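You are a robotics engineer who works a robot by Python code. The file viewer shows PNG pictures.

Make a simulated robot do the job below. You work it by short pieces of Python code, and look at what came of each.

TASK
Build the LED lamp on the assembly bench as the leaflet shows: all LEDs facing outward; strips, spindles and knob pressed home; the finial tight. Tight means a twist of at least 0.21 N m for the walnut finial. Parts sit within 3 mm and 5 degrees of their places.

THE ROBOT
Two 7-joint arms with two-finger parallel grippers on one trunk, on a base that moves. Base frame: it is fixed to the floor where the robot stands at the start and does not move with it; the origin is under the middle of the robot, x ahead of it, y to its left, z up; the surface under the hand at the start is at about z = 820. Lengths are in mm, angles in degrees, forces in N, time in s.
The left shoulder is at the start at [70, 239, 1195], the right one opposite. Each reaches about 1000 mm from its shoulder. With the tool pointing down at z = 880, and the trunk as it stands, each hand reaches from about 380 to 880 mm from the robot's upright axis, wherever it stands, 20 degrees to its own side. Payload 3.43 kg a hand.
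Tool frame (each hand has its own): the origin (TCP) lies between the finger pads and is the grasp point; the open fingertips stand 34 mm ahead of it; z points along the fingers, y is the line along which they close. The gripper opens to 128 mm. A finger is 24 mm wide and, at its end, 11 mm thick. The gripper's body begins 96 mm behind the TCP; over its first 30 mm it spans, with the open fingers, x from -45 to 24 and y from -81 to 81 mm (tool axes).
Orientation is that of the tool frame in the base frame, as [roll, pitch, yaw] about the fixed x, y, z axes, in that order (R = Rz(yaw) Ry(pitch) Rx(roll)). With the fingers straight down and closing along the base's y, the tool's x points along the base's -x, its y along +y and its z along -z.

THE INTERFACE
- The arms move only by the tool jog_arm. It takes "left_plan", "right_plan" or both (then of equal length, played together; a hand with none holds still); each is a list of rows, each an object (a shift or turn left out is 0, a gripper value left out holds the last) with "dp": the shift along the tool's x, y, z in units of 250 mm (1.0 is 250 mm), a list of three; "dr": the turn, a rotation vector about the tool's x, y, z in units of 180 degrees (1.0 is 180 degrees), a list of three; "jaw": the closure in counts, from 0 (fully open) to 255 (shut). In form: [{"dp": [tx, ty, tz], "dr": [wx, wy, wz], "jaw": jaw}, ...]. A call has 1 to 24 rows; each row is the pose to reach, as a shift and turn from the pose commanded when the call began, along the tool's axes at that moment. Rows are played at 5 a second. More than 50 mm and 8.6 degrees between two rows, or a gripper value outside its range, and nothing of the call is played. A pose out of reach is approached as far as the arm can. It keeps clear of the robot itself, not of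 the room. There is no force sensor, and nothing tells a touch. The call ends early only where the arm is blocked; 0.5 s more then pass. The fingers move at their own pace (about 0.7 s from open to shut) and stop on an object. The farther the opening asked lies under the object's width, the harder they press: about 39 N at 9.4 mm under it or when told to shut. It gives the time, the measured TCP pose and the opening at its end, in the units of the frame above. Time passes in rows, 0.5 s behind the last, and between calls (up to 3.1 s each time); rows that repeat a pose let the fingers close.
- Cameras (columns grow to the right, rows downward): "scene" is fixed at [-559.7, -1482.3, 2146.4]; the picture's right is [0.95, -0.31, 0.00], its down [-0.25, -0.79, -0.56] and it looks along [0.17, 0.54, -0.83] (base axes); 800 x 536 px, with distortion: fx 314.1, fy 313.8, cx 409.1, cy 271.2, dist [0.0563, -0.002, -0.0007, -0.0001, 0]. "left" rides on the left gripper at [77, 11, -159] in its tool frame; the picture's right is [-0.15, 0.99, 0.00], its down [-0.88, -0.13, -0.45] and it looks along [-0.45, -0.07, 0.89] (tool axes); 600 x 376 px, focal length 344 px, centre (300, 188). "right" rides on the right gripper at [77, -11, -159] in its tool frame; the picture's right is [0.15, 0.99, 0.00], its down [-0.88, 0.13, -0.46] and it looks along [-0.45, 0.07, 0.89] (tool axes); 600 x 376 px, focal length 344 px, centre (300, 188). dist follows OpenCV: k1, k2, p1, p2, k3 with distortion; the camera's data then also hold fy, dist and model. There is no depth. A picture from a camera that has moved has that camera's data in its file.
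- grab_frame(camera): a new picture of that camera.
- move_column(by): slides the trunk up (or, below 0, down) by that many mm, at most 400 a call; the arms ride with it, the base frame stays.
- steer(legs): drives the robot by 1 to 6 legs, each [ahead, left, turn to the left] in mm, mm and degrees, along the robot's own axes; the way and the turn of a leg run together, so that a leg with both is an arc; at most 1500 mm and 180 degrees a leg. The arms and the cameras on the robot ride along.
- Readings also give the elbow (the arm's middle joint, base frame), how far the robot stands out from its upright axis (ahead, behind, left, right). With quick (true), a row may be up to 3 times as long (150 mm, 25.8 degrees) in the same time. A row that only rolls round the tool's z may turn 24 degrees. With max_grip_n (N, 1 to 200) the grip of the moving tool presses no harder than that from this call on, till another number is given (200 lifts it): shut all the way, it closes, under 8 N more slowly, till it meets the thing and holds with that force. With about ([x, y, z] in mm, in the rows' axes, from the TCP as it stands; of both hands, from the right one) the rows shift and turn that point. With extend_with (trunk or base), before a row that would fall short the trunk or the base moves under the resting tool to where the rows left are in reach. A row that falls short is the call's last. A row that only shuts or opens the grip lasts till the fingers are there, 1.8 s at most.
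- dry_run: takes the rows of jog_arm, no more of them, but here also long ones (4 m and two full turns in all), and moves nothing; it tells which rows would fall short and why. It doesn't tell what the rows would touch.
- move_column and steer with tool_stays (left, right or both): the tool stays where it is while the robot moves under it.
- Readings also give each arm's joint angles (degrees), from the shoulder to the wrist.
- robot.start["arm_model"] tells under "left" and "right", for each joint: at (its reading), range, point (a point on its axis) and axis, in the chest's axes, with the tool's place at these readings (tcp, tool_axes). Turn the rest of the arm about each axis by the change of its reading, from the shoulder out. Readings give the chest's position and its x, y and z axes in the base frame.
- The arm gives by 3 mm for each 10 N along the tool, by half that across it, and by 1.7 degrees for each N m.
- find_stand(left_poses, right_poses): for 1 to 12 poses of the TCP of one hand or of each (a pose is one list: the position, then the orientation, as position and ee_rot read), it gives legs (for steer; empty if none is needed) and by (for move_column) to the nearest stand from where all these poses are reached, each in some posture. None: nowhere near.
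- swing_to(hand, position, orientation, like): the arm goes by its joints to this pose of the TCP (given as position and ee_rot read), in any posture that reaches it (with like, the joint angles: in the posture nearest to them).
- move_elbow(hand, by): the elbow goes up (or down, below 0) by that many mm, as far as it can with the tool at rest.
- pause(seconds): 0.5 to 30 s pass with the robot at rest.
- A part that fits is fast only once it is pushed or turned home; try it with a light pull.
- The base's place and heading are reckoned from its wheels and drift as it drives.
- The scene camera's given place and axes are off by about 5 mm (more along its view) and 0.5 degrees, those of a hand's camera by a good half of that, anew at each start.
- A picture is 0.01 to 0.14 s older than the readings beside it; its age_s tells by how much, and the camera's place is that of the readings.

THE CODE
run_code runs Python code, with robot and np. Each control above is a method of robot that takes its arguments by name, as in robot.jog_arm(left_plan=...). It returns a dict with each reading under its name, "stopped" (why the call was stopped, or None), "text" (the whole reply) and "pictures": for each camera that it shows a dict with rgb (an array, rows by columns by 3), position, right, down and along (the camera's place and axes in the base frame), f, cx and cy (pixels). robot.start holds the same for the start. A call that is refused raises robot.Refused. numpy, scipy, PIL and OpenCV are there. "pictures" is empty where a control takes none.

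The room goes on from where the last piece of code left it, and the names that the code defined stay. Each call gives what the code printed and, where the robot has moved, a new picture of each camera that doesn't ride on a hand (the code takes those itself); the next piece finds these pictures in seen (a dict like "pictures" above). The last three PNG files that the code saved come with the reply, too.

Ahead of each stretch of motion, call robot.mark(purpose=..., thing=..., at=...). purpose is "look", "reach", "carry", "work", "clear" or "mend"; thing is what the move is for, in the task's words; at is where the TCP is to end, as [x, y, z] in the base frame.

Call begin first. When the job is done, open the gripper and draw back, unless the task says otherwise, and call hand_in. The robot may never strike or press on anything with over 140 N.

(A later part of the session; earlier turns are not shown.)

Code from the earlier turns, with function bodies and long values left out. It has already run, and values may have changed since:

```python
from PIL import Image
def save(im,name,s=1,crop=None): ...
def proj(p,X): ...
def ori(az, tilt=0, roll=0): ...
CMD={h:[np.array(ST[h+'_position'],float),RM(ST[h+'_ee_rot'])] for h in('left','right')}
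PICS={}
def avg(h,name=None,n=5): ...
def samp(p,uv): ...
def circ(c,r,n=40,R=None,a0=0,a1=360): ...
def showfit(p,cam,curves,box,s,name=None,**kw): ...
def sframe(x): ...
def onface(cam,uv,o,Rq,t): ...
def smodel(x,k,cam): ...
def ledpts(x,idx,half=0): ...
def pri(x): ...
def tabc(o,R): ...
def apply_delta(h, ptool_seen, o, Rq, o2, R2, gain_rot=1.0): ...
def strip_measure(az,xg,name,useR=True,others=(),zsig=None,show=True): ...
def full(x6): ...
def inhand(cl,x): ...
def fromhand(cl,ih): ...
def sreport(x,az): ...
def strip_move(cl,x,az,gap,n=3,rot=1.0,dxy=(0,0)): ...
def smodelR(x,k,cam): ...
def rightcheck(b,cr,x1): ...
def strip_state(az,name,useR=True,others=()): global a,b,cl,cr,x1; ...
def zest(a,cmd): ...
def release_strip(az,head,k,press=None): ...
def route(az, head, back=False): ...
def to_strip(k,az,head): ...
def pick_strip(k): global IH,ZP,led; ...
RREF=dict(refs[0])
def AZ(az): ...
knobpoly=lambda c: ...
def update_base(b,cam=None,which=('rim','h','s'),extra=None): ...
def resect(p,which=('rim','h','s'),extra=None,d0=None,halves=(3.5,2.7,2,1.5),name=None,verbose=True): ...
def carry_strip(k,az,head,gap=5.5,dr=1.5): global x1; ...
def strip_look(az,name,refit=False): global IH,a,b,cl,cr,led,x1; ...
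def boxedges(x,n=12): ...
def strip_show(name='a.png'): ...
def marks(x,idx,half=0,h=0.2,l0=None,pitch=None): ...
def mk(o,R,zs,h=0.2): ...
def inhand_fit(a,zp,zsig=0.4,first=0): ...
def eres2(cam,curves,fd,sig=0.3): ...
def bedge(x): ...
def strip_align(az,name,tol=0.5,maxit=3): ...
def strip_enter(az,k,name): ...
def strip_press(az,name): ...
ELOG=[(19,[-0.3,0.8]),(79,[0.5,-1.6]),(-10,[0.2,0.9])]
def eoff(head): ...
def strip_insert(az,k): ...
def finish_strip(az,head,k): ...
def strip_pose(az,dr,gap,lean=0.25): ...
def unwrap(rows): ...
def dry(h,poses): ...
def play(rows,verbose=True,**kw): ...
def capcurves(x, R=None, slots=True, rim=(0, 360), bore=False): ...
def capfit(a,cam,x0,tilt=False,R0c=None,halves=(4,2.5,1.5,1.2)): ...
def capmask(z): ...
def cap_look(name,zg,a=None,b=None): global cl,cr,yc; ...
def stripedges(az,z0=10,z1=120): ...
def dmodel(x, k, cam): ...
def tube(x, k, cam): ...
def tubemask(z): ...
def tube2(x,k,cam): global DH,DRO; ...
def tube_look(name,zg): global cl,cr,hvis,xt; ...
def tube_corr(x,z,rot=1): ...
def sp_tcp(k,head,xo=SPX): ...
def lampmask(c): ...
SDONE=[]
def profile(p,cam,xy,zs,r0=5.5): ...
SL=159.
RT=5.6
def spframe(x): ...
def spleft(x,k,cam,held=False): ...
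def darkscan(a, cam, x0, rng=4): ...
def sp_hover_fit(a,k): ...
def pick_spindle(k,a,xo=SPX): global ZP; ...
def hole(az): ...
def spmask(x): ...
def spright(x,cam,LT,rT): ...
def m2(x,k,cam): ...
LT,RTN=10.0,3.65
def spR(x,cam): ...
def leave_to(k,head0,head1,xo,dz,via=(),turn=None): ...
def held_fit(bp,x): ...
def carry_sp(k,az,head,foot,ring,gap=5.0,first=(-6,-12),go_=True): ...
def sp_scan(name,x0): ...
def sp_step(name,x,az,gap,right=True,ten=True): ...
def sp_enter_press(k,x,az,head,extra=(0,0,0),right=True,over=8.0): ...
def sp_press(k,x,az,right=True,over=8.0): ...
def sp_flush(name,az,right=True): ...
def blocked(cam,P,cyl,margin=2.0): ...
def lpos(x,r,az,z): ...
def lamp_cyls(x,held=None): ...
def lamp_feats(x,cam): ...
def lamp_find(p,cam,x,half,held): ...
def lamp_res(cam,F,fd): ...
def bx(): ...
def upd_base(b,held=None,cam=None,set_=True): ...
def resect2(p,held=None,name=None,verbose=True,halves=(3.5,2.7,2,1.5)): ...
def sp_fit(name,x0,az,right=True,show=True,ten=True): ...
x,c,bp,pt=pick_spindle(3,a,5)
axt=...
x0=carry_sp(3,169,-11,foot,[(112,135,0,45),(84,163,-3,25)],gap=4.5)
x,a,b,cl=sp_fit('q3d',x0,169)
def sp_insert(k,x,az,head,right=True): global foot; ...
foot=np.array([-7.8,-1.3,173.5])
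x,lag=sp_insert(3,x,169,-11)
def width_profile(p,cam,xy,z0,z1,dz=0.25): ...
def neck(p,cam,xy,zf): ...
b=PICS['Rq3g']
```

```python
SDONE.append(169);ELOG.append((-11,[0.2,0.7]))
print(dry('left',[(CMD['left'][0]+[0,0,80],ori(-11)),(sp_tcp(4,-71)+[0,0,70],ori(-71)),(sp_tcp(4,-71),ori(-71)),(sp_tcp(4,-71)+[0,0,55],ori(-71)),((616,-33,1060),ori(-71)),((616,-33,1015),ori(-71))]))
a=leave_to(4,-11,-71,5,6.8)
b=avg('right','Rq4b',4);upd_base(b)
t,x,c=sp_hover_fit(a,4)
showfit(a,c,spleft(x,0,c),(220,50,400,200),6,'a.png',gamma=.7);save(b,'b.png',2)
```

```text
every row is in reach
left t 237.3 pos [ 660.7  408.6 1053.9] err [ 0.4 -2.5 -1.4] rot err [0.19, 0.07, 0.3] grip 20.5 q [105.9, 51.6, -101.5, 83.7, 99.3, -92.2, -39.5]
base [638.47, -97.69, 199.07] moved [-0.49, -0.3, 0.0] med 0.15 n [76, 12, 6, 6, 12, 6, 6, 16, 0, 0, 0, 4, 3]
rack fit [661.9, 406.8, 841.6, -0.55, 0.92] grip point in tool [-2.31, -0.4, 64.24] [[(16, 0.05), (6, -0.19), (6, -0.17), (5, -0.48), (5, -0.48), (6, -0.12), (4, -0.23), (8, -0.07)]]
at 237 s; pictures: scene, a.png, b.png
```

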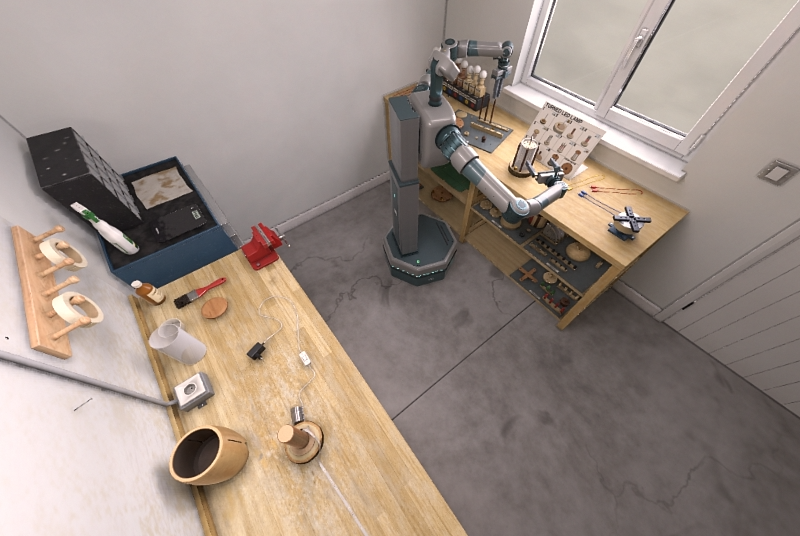

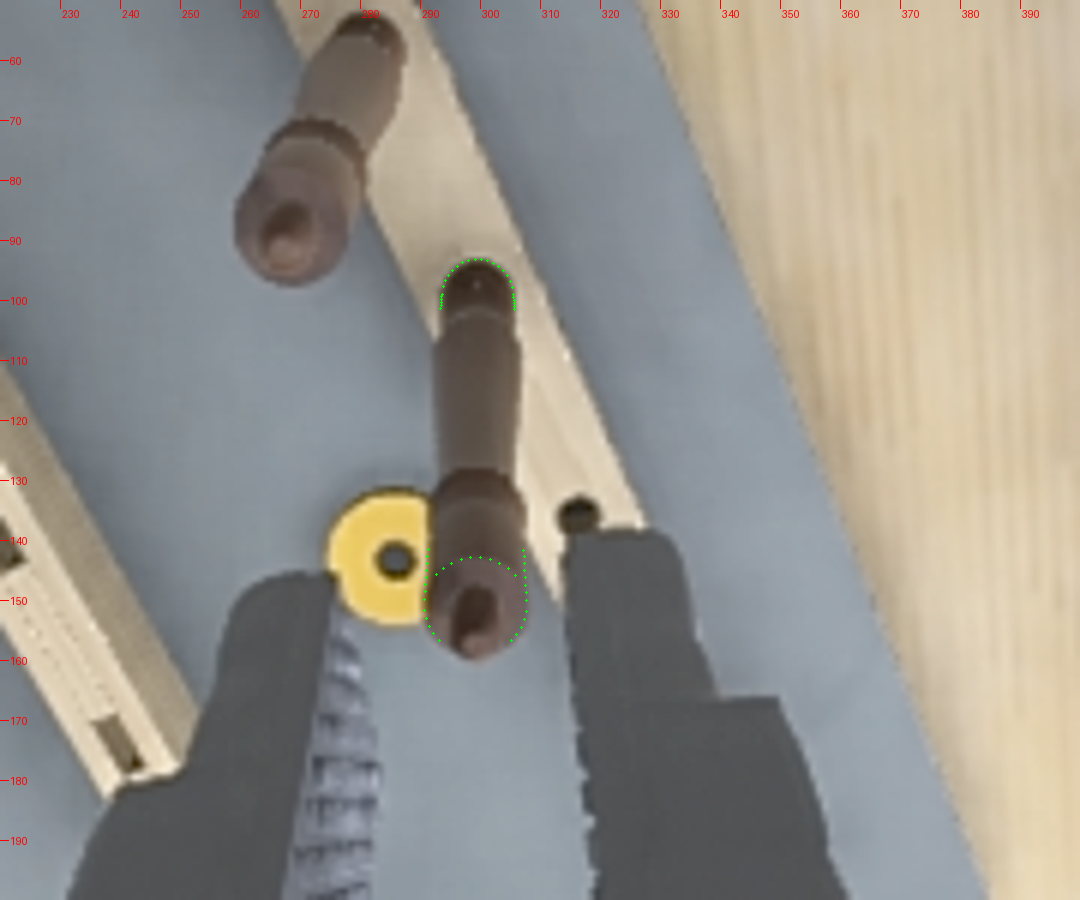

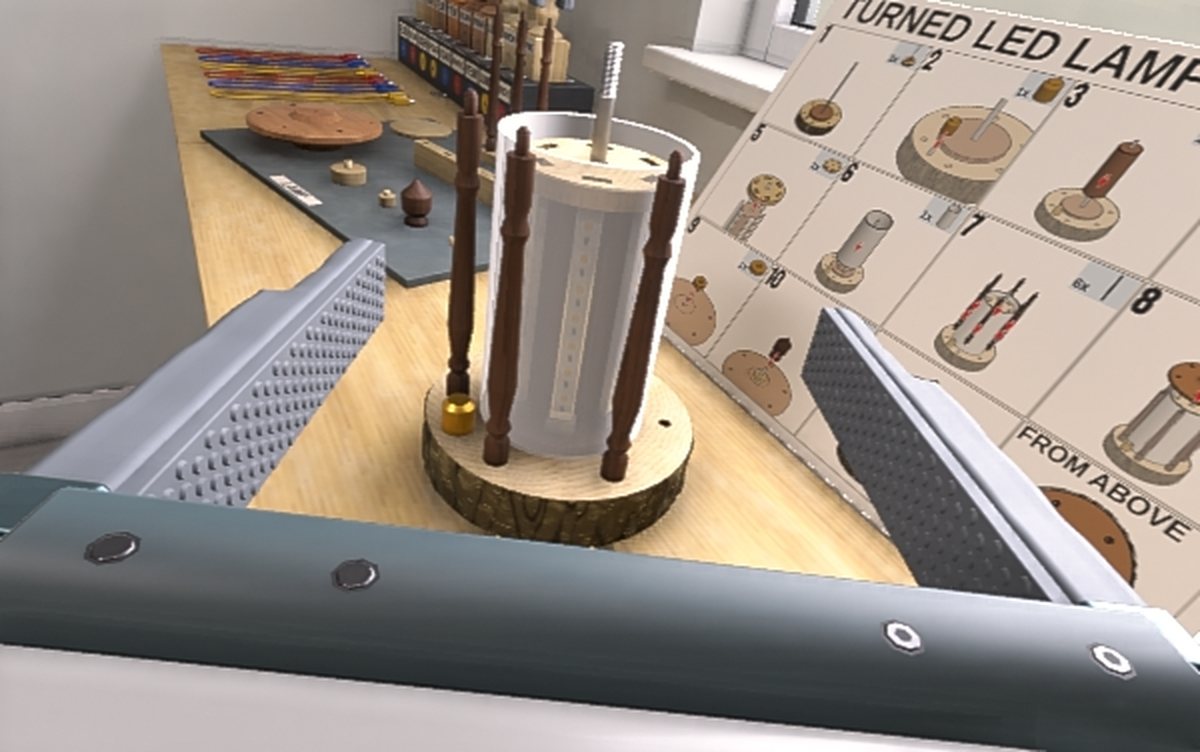

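```python
x,c,bp,pt=pick_spindle(4,a,5)
foot,axt=held_fit(bp,x);print(foot)
assert 9.5<bp['grip']<12 and abs(foot[0]+5)<3.5 and abs(foot[1]+1)<2
if np.hypot(*axt[:2])>0.012: axt=np.array([0,0,-1.])
x0=carry_sp(4,109,-71,foot,[(95,105,-3,45)],gap=5.0,first=(-3,-13))
x,a,b,cl=sp_fit('q4d',x0,109,right=False);save(a,'a.png',2)
```

```text
rack fit [661.9, 406.8, 841.6, -0.55, 0.92] grip point in tool [-2.31, -0.4, 64.24] [[(16, 0.05), (6, -0.19), (6, -0.17), (5, -0.48), (5, -0.48), (6, -0.12), (4, -0.23), (8, -0.07)]]
left t 238.6 pos [ 659.6  412.3 1013.5] err [-0.3 -1.5  0.2] rot err [0.16, 0.16, -0.2] grip 10.8 q [102.1, 52.4, -101.6, 84.6, 97.2, -88.9, -39.8]
held [661.66, 407.0, 841.6, 0.26, 0.46] foot in tool [-7.55, -0.93, 173.92] axis [0.0082, 0.0006, -1.0] [[(16, -0.03), (6, -0.29), (6, -0.2), (0, None), (5, 0.01), (3, -0.36), (4, -0.57)]]
[ -7.6  -0.9 173.9]
[(504, 87, 837), (503, 87, 850), (495, 87, 873), (462, 87, 884), (417, 88, 883), (373, 88, 883), (329, 89, 883), (284, 90, 882), (240, 91, 882), (196, 93, 882), (153, 96, 881), (110, 101, 881), (87, 105, 874), (76, 107, 867), (65, 109, 858), (60, 111, 855)]
left t 242.9 pos [ 615.6  -32.8 1038.2] err [ 0.5  0.6 -0.9] rot err [0.03, 0.22, -0.2] grip 10.8 q [103.8, 10.0, -98.5, 85.4, 104.1, -85.2, 2.6]
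base [638.48, -96.55, 199.08] moved [0.02, 1.14, 0.01] med 0.12 n [75, 12, 6, 6, 12, 6, 6, 16, 0, 0, 0, 4, 3]
resect left [1.71, 1.81, 1.51, 0.02, -0.01, 0.07] n [66, 0, 0, 0, 0, 0, 0, 0, 16, 0, 12, 6, 6] med 0.13
[618.45, -37.94, 866.63, 0.24, 1.06] [[(16, -0.02), (6, -0.37), (6, -0.12)], [0.1, 0.12, 0.05, 0.3, 0.3]]
tool [ 617.4  -30.9 1040.6] foot in tool [-7.42, -0.82, 173.92] tip-hole [0.02, 0.49, 4.45] zest 1038.8 seen-cmd [2.4 2.5 1.5]
at 243 s; pictures: scene, c.png, a.png
```

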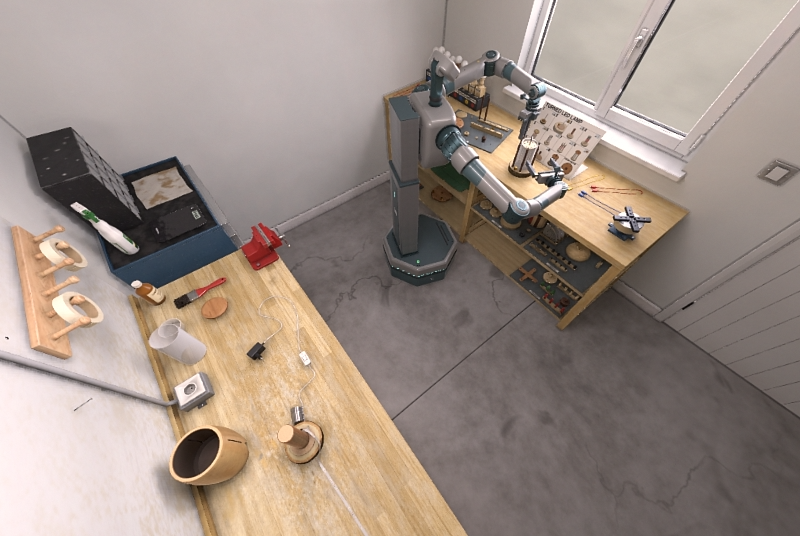

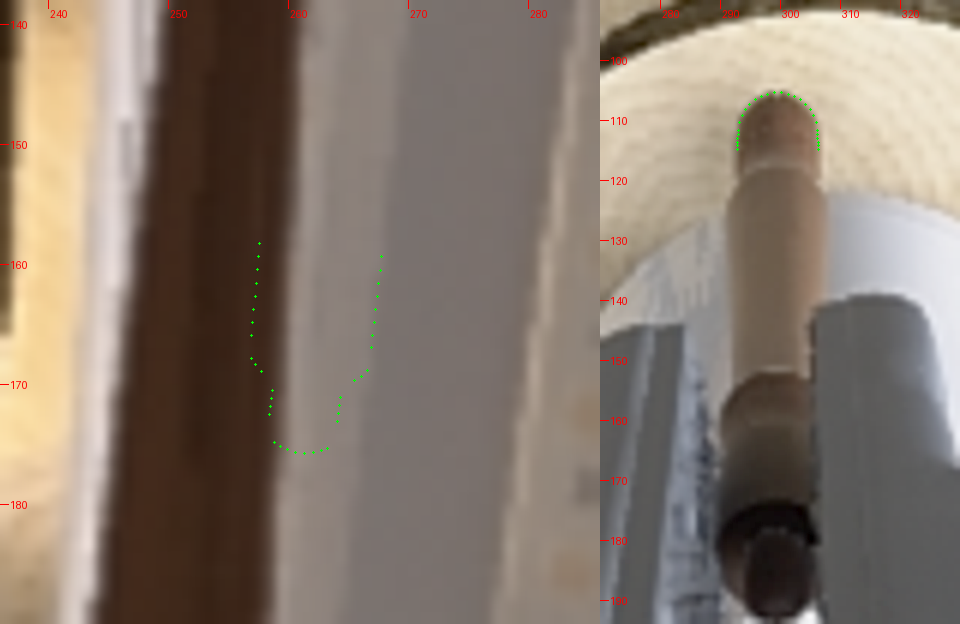

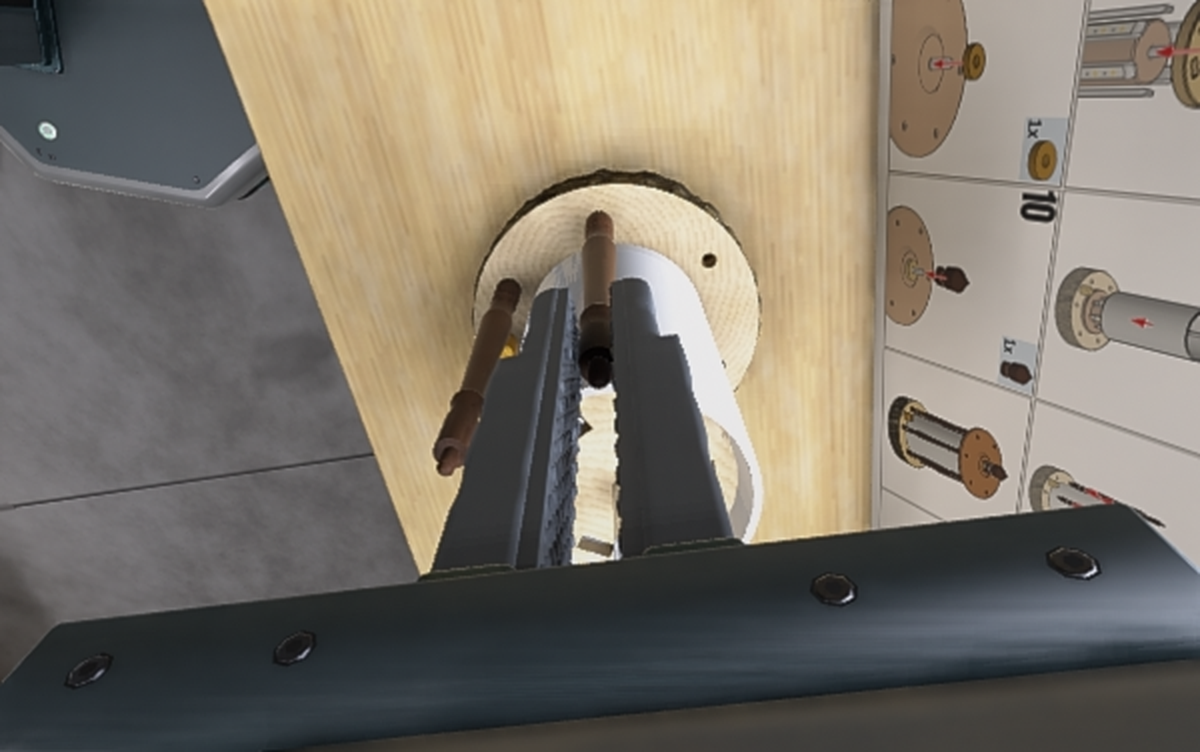

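```python
x,lag=sp_insert(4,x,109,-71,right=False);save(PICS['Rq4g'] if lag else PICS['Rq4f'],'b.png',2)
```

```text
move [-0.02, -0.49, -2.65]
left t 243.5 pos [ 613.9  -32.9 1038. ] err [-1.1  1.   1.6] rot err [0.03, 0.22, -0.2] grip 10.8 q [103.7, 10.0, -98.6, 85.6, 103.9, -85.1, 2.8]
base [638.47, -96.67, 199.08] moved [-0.01, -0.13, -0.0] med 0.13 n [75, 12, 6, 6, 12, 6, 6, 16, 0, 0, 0, 4, 3]
resect left [1.42, 1.52, 0.13, 0.02, -0.01, 0.1] n [66, 0, 0, 0, 0, 0, 0, 0, 16, 0, 12, 6, 6] med 0.13
[617.75, -38.19, 865.46, 0.19, 0.9] [[(16, 0.0), (6, -0.38), (6, -0.11)], [0.11, 0.12, 0.05, 0.3, 0.3]]
tool [ 616.6  -31.1 1039.4] foot in tool [-7.59, -0.82, 173.92] tip-hole [-0.66, 0.38, 3.29] zest 1037.9 seen-cmd [1.6 2.7 3. ]
left t 244.6 pos [ 615.6  -34.7 1029.7] err [-0.1 -0.4  0.5] rot err [0.09, 0.35, -0.2] grip 10.8 q [103.0, 9.9, -98.7, 85.3, 103.5, -84.8, 2.6]
base [638.55, -96.78, 199.07] moved [0.08, -0.11, -0.01] med 0.13 n [74, 12, 6, 6, 12, 6, 6, 16, 0, 0, 0, 4, 3]
resect left [1.65, 1.77, -0.21, 0.02, -0.01, 0.11] n [65, 0, 0, 0, 0, 0, 0, 0, 16, 0, 12, 6, 6] med 0.11
[618.67, -38.69, 858.32, 0.55, 1.15] [[(16, -0.0), (6, -0.37), (6, -0.1)], [0.1, 0.11, 0.05, 0.3, 0.3]]
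tool [ 618.   -31.4 1032.2] foot in tool [-7.54, -0.83, 173.92] tip-hole [0.15, -0.04, -3.86] zest 1030.4 seen-cmd [2.3 2.8 3.1]
depth 3.86 seen-cmd 3.09
left t 245.7 pos [ 613.9  -34.5 1023.9] err [-1.8 -0.2  8.9] rot err [0.06, -0.19, -0.1] grip 10.8 q [102.5, 9.9, -98.9, 85.8, 102.5, -84.2, 3.1]
base [639.01, -97.39, 199.05] moved [0.46, -0.61, -0.02] med 0.17 n [75, 12, 6, 5, 12, 6, 6, 16, 0, 0, 0, 4, 3]
resect left [2.45, 2.6, 0.62, 0.02, -0.01, -0.03] n [65, 0, 0, 0, 0, 0, 0, 0, 16, 0, 12, 6, 6] med 0.11
[618.91, -39.39, 851.67, -0.68, 1.33] [[(16, 0.02), (6, -0.22), (6, -0.47)], [0.11, 0.11, 0.05, 0.3, 0.3]]
tool [ 617.2  -32.4 1025.6] foot in tool [-7.0, -1.01, 173.92] tip-hole [-0.02, -0.16, -10.51] zest 1021.3 seen-cmd [ 1.5  1.9 10.6]
seen-cmd 10.56 force about 28
at 246 s; pictures: scene, c.png, b.png
```

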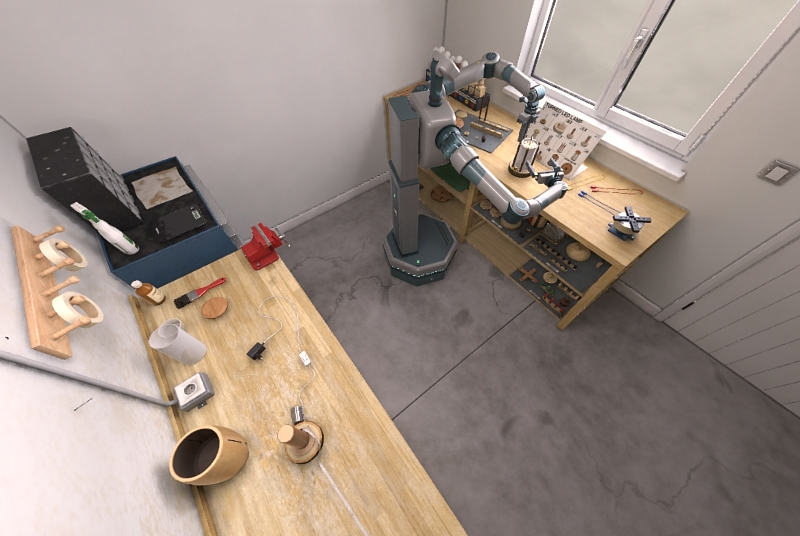

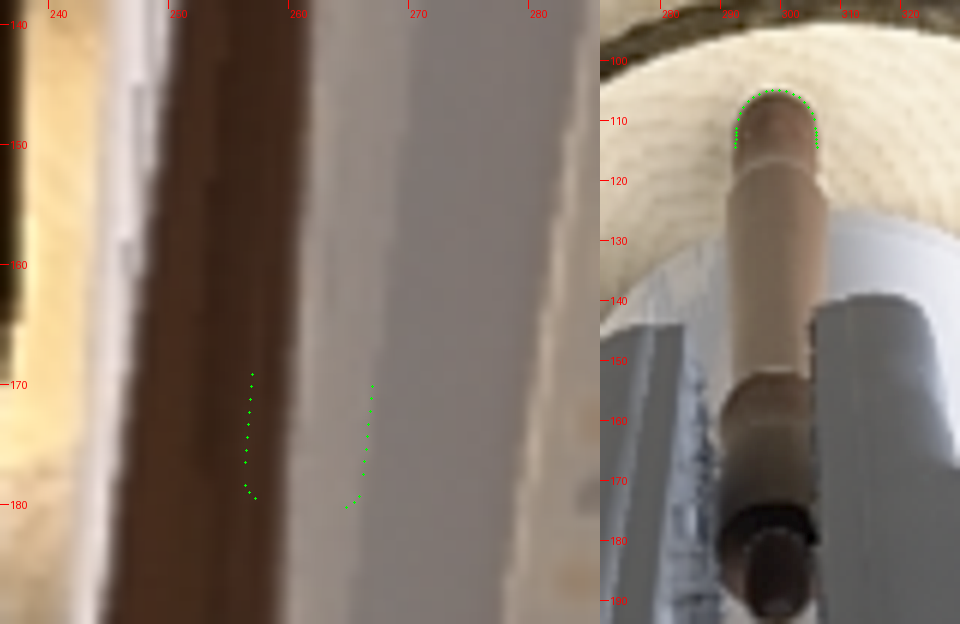

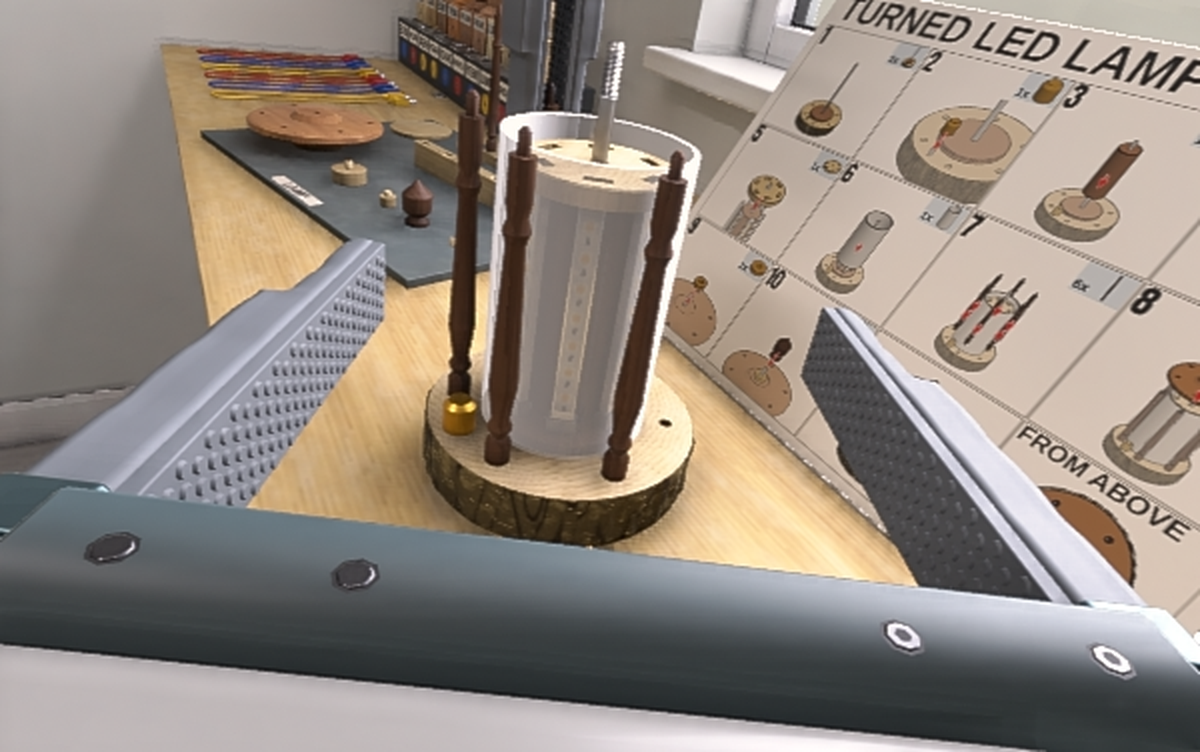

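```python
SDONE.append(109);ELOG.append((-71,[2.0,2.5]))
print(dry('left',[(CMD['left'][0]+[0,0,80],ori(-71)),(sp_tcp(5,-131)+[0,0,70],ori(-131)),(sp_tcp(5,-131),ori(-131)),(sp_tcp(5,-131)+[0,0,55],ori(-131)),((683,-46,1060),ori(-131)),((683,-46,1015),ori(-131))]))
a=leave_to(5,-71,-131,5,7.3)
b=avg('right','Rq5b',4);upd_base(b)
t,x,c=sp_hover_fit(a,5)
showfit(a,c,spleft(x,0,c),(220,50,400,200),6,'a.png',gamma=.7);save(b,'b.png',2)
```

```text
every row is in reach
left t 251.3 pos [ 638.4  446.1 1056.2] err [-0.6 -0.9  0.9] rot err [0.07, 0.08, 0.3] grip 20.7 q [103.3, 56.7, -95.9, 85.8, 96.7, -95.7, -101.7]
base [638.49, -97.79, 199.1] moved [-0.53, -0.4, 0.05] med 0.12 n [76, 12, 6, 6, 12, 6, 6, 16, 0, 0, 0, 0, 0, 4, 3]
rack fit [636.14, 443.94, 841.6, -0.08, 0.4] grip point in tool [-3.92, -2.18, 67.03] [[(16, 0.03), (6, -0.28), (6, -0.29), (5, 0.06), (5, -0.47), (1, -0.68), (8, 0.27), (8, -0.13)]]
at 251 s; pictures: scene, a.png, b.png
```

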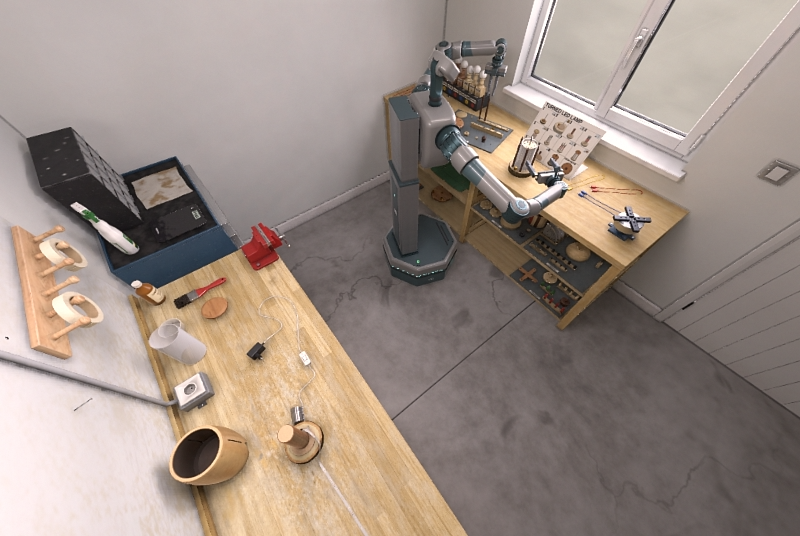

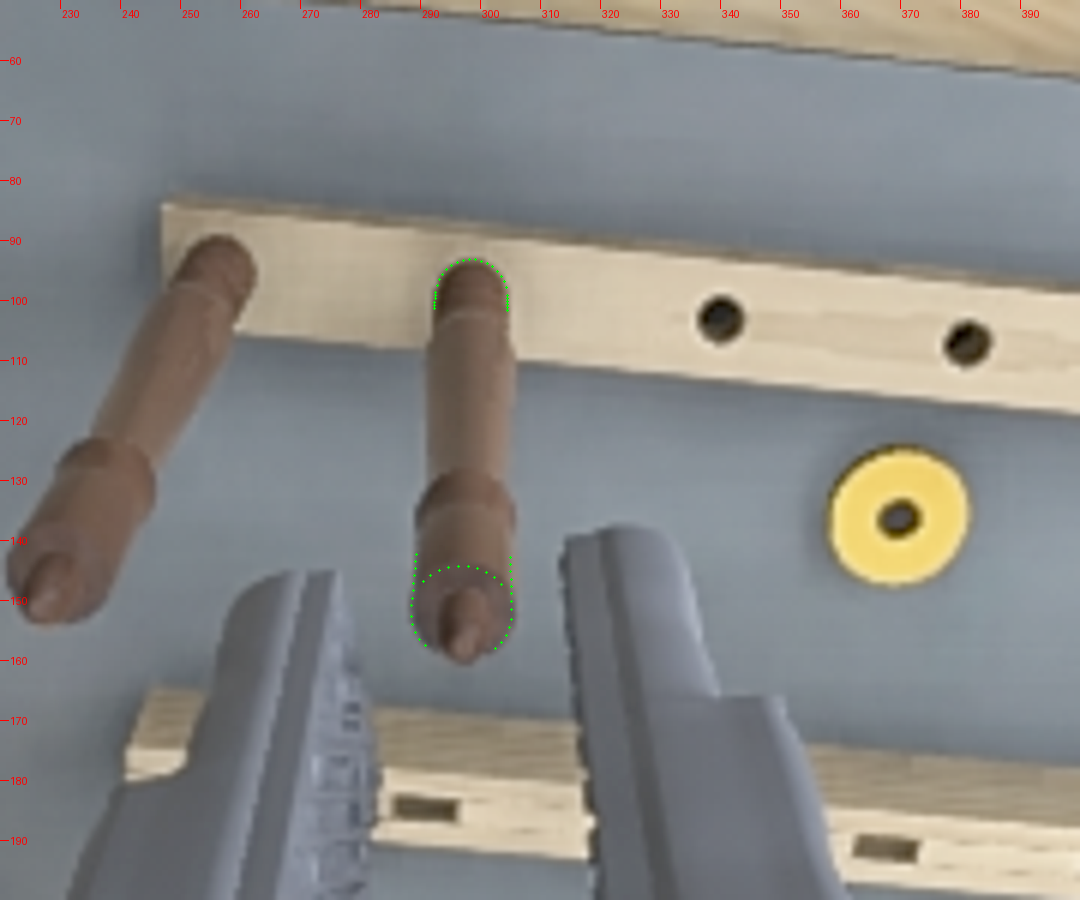

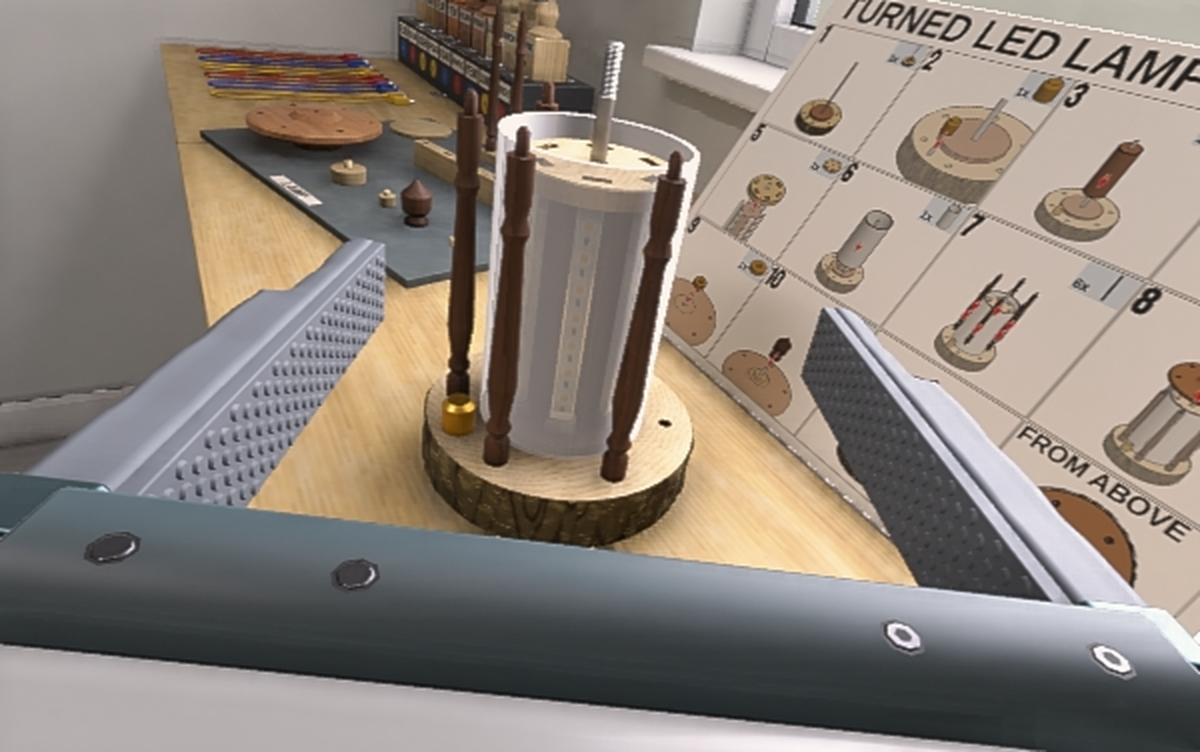

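```python
x,c,bp,pt=pick_spindle(5,a,5)
foot,axt=held_fit(bp,x);print(foot)
assert 9.5<bp['grip']<12 and abs(foot[0]+5)<3.8 and abs(foot[1]+1)<2
if np.hypot(*axt[:2])>0.012: axt=np.array([0,0,-1.])
x0=carry_sp(5,49,-131,foot,[(100,62,-3,45)],gap=5.0,first=(1,-13))
x,a,b,cl=sp_fit('q5d',x0,49,right=False);save(a,'a.png',2)
```

```text
rack fit [636.14, 443.94, 841.6, -0.08, 0.4] grip point in tool [-3.92, -2.18, 67.03] [[(16, 0.03), (6, -0.28), (6, -0.29), (5, 0.06), (5, -0.47), (1, -0.68), (8, 0.27), (8, -0.13)]]
left t 252.7 pos [ 639.5  448.2 1014. ] err [ 0.8 -0.4  0.7] rot err [0.07, 0.08, -0.1] grip 10.8 q [99.3, 57.4, -96.0, 86.8, 94.8, -92.0, -102.0]
held [633.88, 444.34, 841.6, 0.64, 0.16] foot in tool [-5.05, -0.81, 174.76] axis [0.0019, -0.0009, -1.0] [[(16, -0.03), (6, -0.05), (6, -0.34), (0, None), (6, 0.03), (4, -0.2), (4, -0.17)]]
[ -5.1  -0.8 174.3]
[(543, 90, 836), (542, 90, 849), (534, 90, 871), (506, 89, 883), (463, 89, 883), (420, 88, 883), (378, 87, 882), (335, 86, 882), (293, 85, 882), (251, 83, 882), (209, 80, 881), (168, 76, 881), (128, 70, 881), (96, 62, 877), (85, 59, 871), (74, 56, 865), (63, 53, 858), (59, 51, 855)]
left t 257.2 pos [ 679.5  -49.6 1039. ] err [ 0.1 -1.3 -0.5] rot err [0.21, 0.09, -0.1] grip 10.8 q [99.7, 4.2, -94.3, 67.8, 100.2, -90.4, -68.0]
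base [638.43, -96.75, 199.1] moved [-0.06, 1.04, 0.0] med 0.11 n [75, 12, 6, 6, 12, 6, 6, 16, 0, 0, 0, 0, 0, 4, 3]
resect left [2.88, 1.47, 1.12, -0.01, -0.01, 0.07] n [67, 0, 0, 0, 2, 6, 0, 16, 0, 12, 6, 6, 0, 0, 0] med 0.13
[678.94, -50.53, 866.87, 0.49, -0.11] [[(16, 0.07), (6, -0.07), (6, -0.3)], [0.18, 0.18, 0.05, 0.3, 0.3]]
tool [ 683.   -48.  1041.2] foot in tool [-4.67, -0.73, 174.35] tip-hole [0.26, -0.2, 4.7] zest 1039.5 seen-cmd [3.6 0.4 1.7]
at 257 s; pictures: scene, c.png, a.png
```

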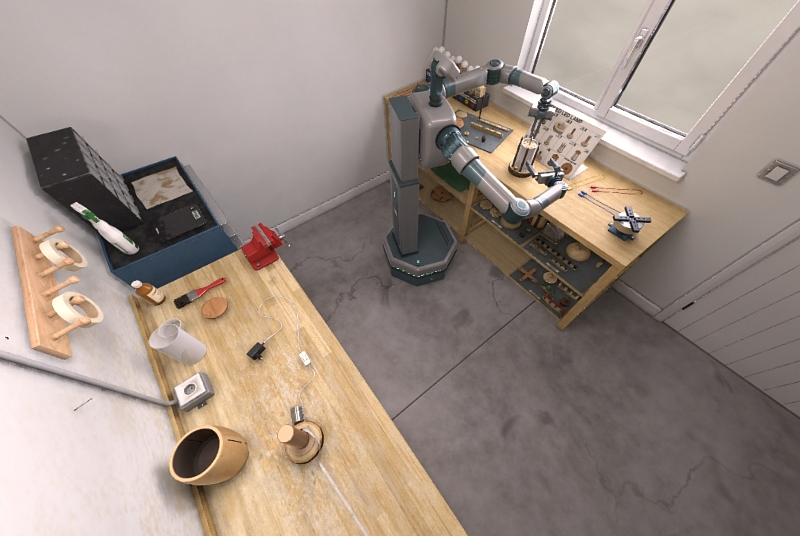

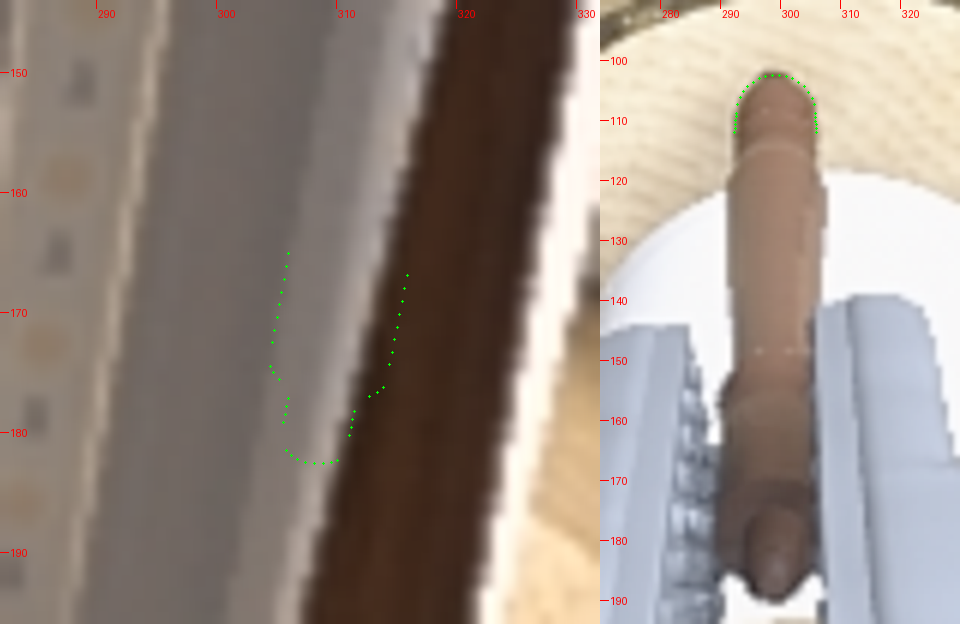

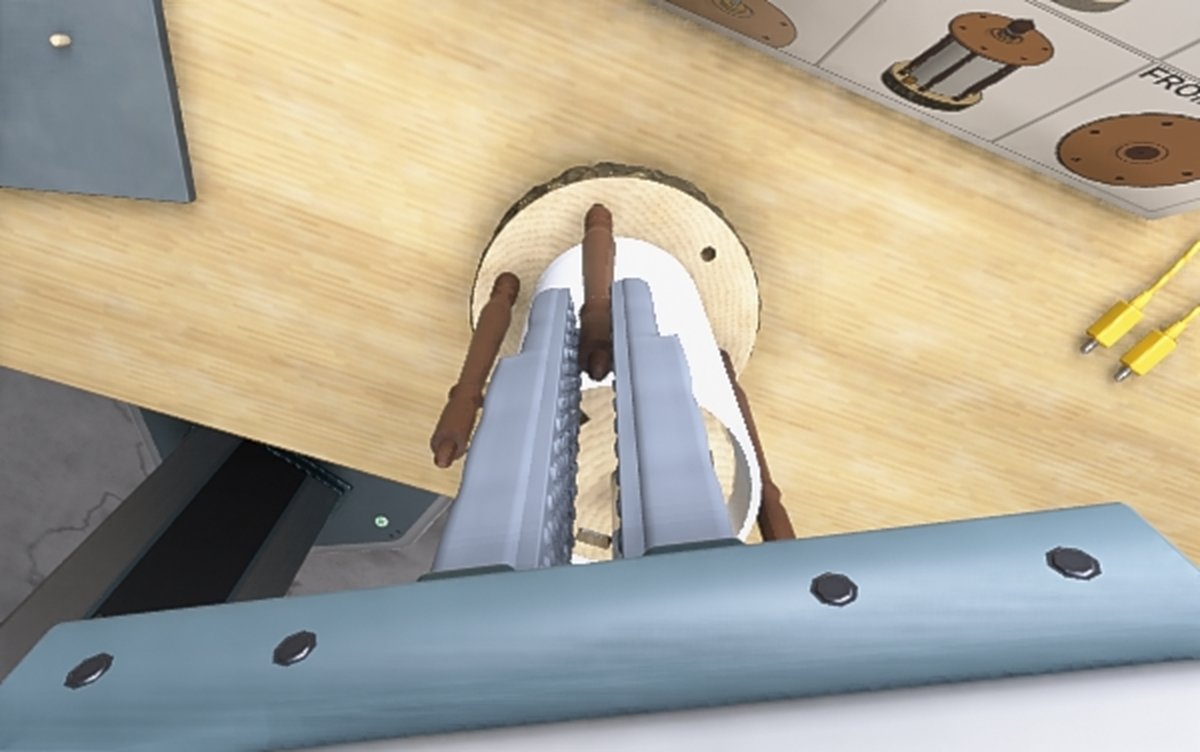

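```python
x,lag=sp_insert(5,x,49,-131,right=False);save(PICS['Rq5g'] if lag else PICS['Rq5f'],'b.png',2)
```

```text
move [-0.26, 0.2, -2.9]
left t 257.8 pos [ 679.5  -48.9 1038. ] err [ 0.3 -0.8  1.4] rot err [0.21, 0.09, -0.1] grip 10.8 q [99.5, 4.3, -94.3, 67.8, 100.1, -90.3, -68.1]
base [638.49, -96.74, 199.06] moved [0.06, 0.02, -0.04] med 0.12 n [75, 12, 6, 6, 12, 6, 6, 16, 0, 0, 0, 0, 0, 4, 3]
resect left [2.61, 1.14, 0.46, 0.01, -0.01, 0.04] n [67, 0, 0, 0, 2, 6, 0, 16, 0, 12, 6, 6, 0, 0, 0] med 0.12
[678.77, -49.94, 865.16, 0.67, -0.2] [[(16, 0.03), (6, -0.06), (6, -0.38)], [0.12, 0.11, 0.05, 0.3, 0.3]]
tool [ 683.2  -47.3 1039.5] foot in tool [-4.89, -0.74, 174.35] tip-hole [-0.02, 0.4, 2.99] zest 1037.9 seen-cmd [4.  0.8 2.9]
left t 258.7 pos [ 678.7  -48.5 1028.8] err [-0.5  0.1 -0.8] rot err [0.14, 0.01, -0.1] grip 10.8 q [98.9, 4.5, -94.5, 68.4, 99.5, -89.7, -67.7]
base [638.45, -96.64, 199.07] moved [-0.04, 0.09, 0.01] med 0.12 n [76, 12, 6, 6, 12, 6, 6, 16, 0, 0, 0, 0, 0, 4, 3]
resect left [3.52, 1.76, -0.11, 0.02, -0.01, -0.0] n [65, 0, 0, 0, 2, 3, 0, 16, 0, 12, 6, 6, 0, 0, 0] med 0.12
[678.63, -49.99, 857.32, 0.55, 0.02] [[(16, -0.01), (6, -0.08), (6, -0.37)], [0.1, 0.1, 0.05, 0.3, 0.3]]
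tool [ 682.9  -47.1 1031.7] foot in tool [-4.95, -0.72, 174.35] tip-hole [-0.11, 0.24, -4.85] zest 1030.1 seen-cmd [3.7 1.5 2. ]
depth 4.85 seen-cmd 2.03
left t 259.9 pos [ 678.3  -48.8 1025. ] err [-0.9 -0.2  8.5] rot err [0.23, -0.2, -0.3] grip 10.8 q [98.4, 4.3, -94.5, 68.1, 99.0, -89.5, -67.8]
base [639.12, -97.62, 199.0] moved [0.67, -0.98, -0.08] med 0.17 n [75, 12, 6, 6, 12, 6, 6, 16, 0, 0, 0, 0, 0, 4, 3]
resect left [4.99, -1.11, -0.53, -0.01, -0.02, 0.03] n [65, 0, 0, 0, 1, 1, 0, 16, 0, 12, 6, 6, 0, 0, 0] med 0.12
[679.71, -51.0, 853.18, -0.05, -0.2] [[(16, 0.0), (6, -0.24), (6, -0.46)], [0.1, 0.11, 0.05, 0.3, 0.3]]
tool [ 683.3  -48.2 1027.5] foot in tool [-5.01, -0.59, 174.35] tip-hole [0.29, 0.29, -8.99] zest 1023.2 seen-cmd [ 4.1  0.4 11.1]
seen-cmd 11.05 force about 29
at 260 s; pictures: scene, c.png, b.png
```

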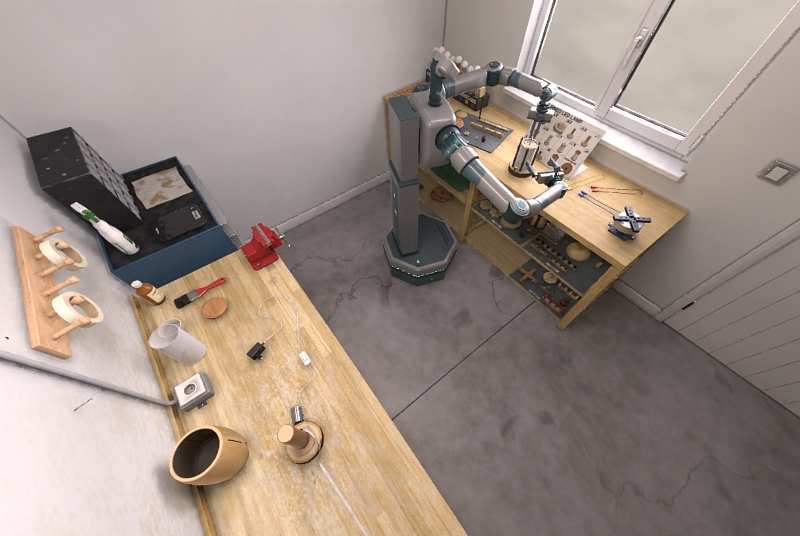

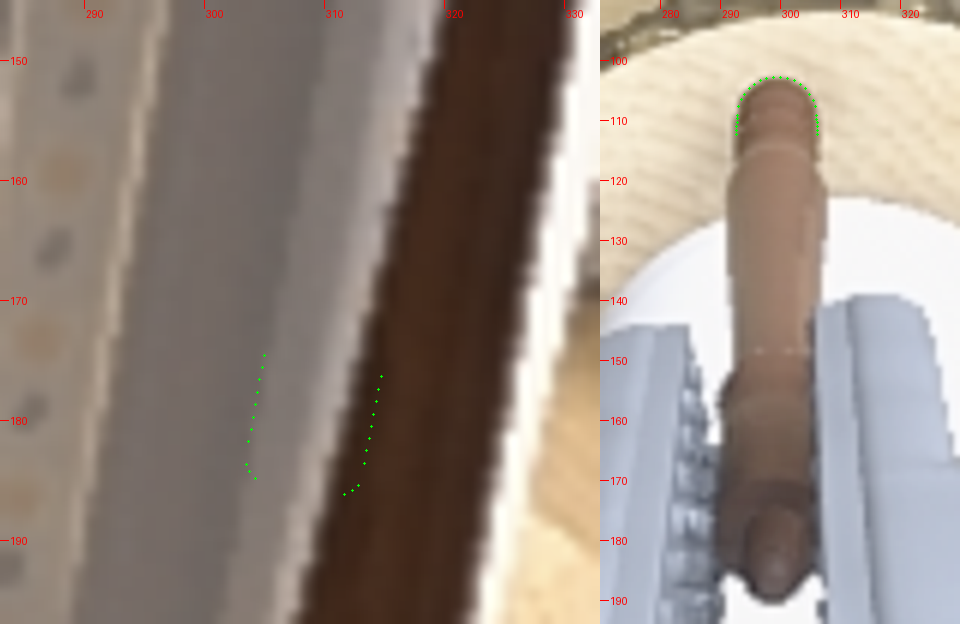

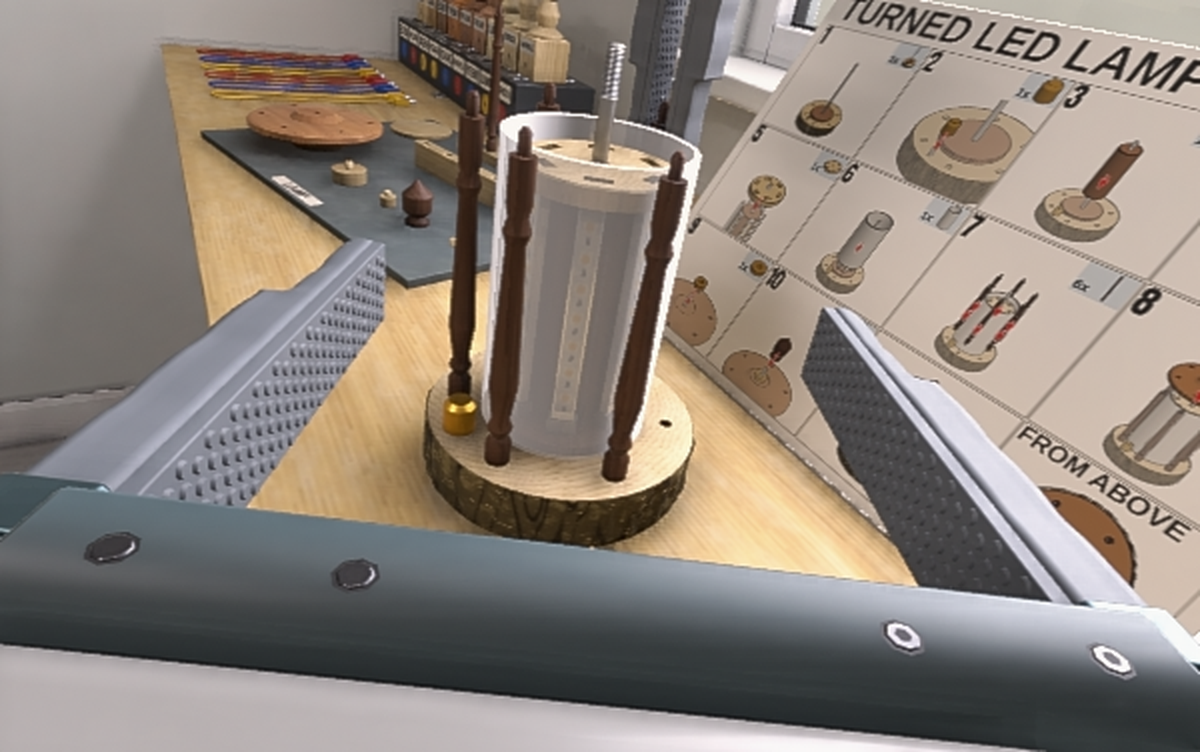

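```python
b=avg('right','Rq5h',8)
def tipcurves(cam,az,dz=0):
    T=hole(az)+[0,0,SL+dz]
    return [(circ(T,RT,16)[0],),(circ(T+[0,0,8],2.65,10)[0],),(np.array([T+[0,0,10.3]]),)]
I=Image.new('RGB',(5*280,400))
for i,az in enumerate((169,229,109,49,289)):
    uv=proj(RREF,(hole(az)+[0,0,SL+4])[None])[0];I.paste(showfit(b,RREF,tipcurves(RREF,az),(uv[0]-10,uv[1]-14,uv[0]+10,uv[1]+14),14,gamma=.55),(280*i,0))
I.save('c.png')
```

```text
at 260 s; pictures: c.png
```

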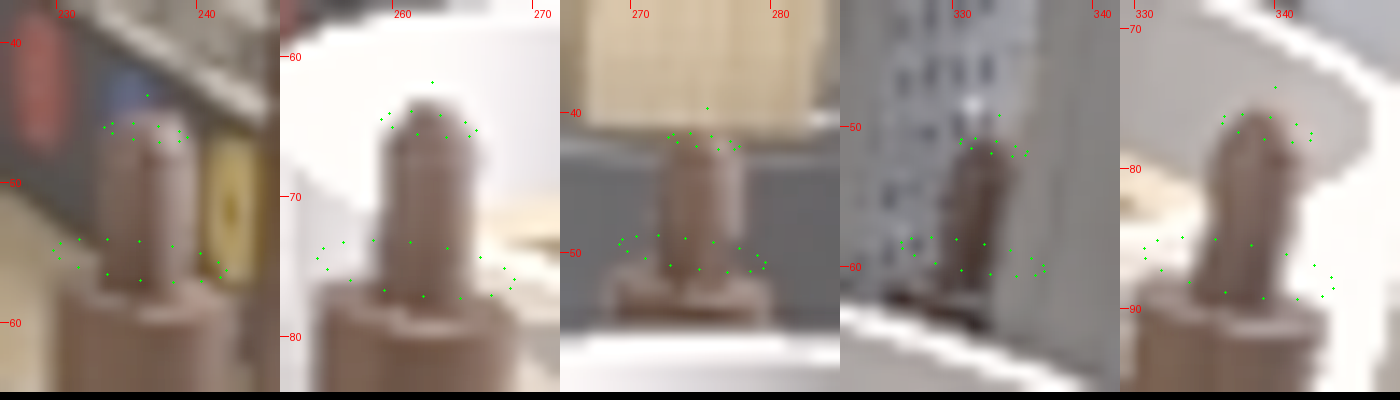

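```python
SDONE.append(49);ELOG.append((-131,[3.8,1.0]))
print(dry('left',[(CMD['left'][0]+[0,0,80],ori(-131)),(sp_tcp(6,-180)+[0,0,70],ori(-180)),(sp_tcp(6,-180),ori(-180)),(sp_tcp(6,-180)+[0,0,55],ori(-180)),((735,-60,1068),ori(-180)),((704,-108,1060),ori(-180)),((704,-108,1015),ori(-180))]))
a=leave_to(6,-131,-180,5,7.6)
b=avg('right','Rq6b',4);upd_base(b)
t,x,c=sp_hover_fit(a,6)
showfit(a,c,spleft(x,0,c),(220,50,400,200),6,'a.png',gamma=.7);save(a,'b.png',2)
```

```text
every row is in reach
left t 265.6 pos [ 614.9  480.3 1056.8] err [ 0.6 -0.1  1.5] rot err [0.1, 0.1, 0.1] grip 20.7 q [100.7, 61.5, -91.2, 88.0, 94.7, -98.3, -153.2]
base [638.44, -97.9, 199.11] moved [-0.67, -0.27, 0.12] med 0.11 n [75, 12, 6, 6, 12, 6, 6, 16, 0, 0, 0, 0, 0, 0, 0, 4, 3]
rack fit [607.91, 481.88, 841.6, 0.16, 0.43] grip point in tool [-5.71, -2.17, 68.88] [[(16, -0.01), (6, -0.31), (6, -0.5), (5, 0.04), (5, -0.29), (0, None), (6, -0.28), (8, -0.27)]]
at 266 s; pictures: scene, a.png, b.png
```

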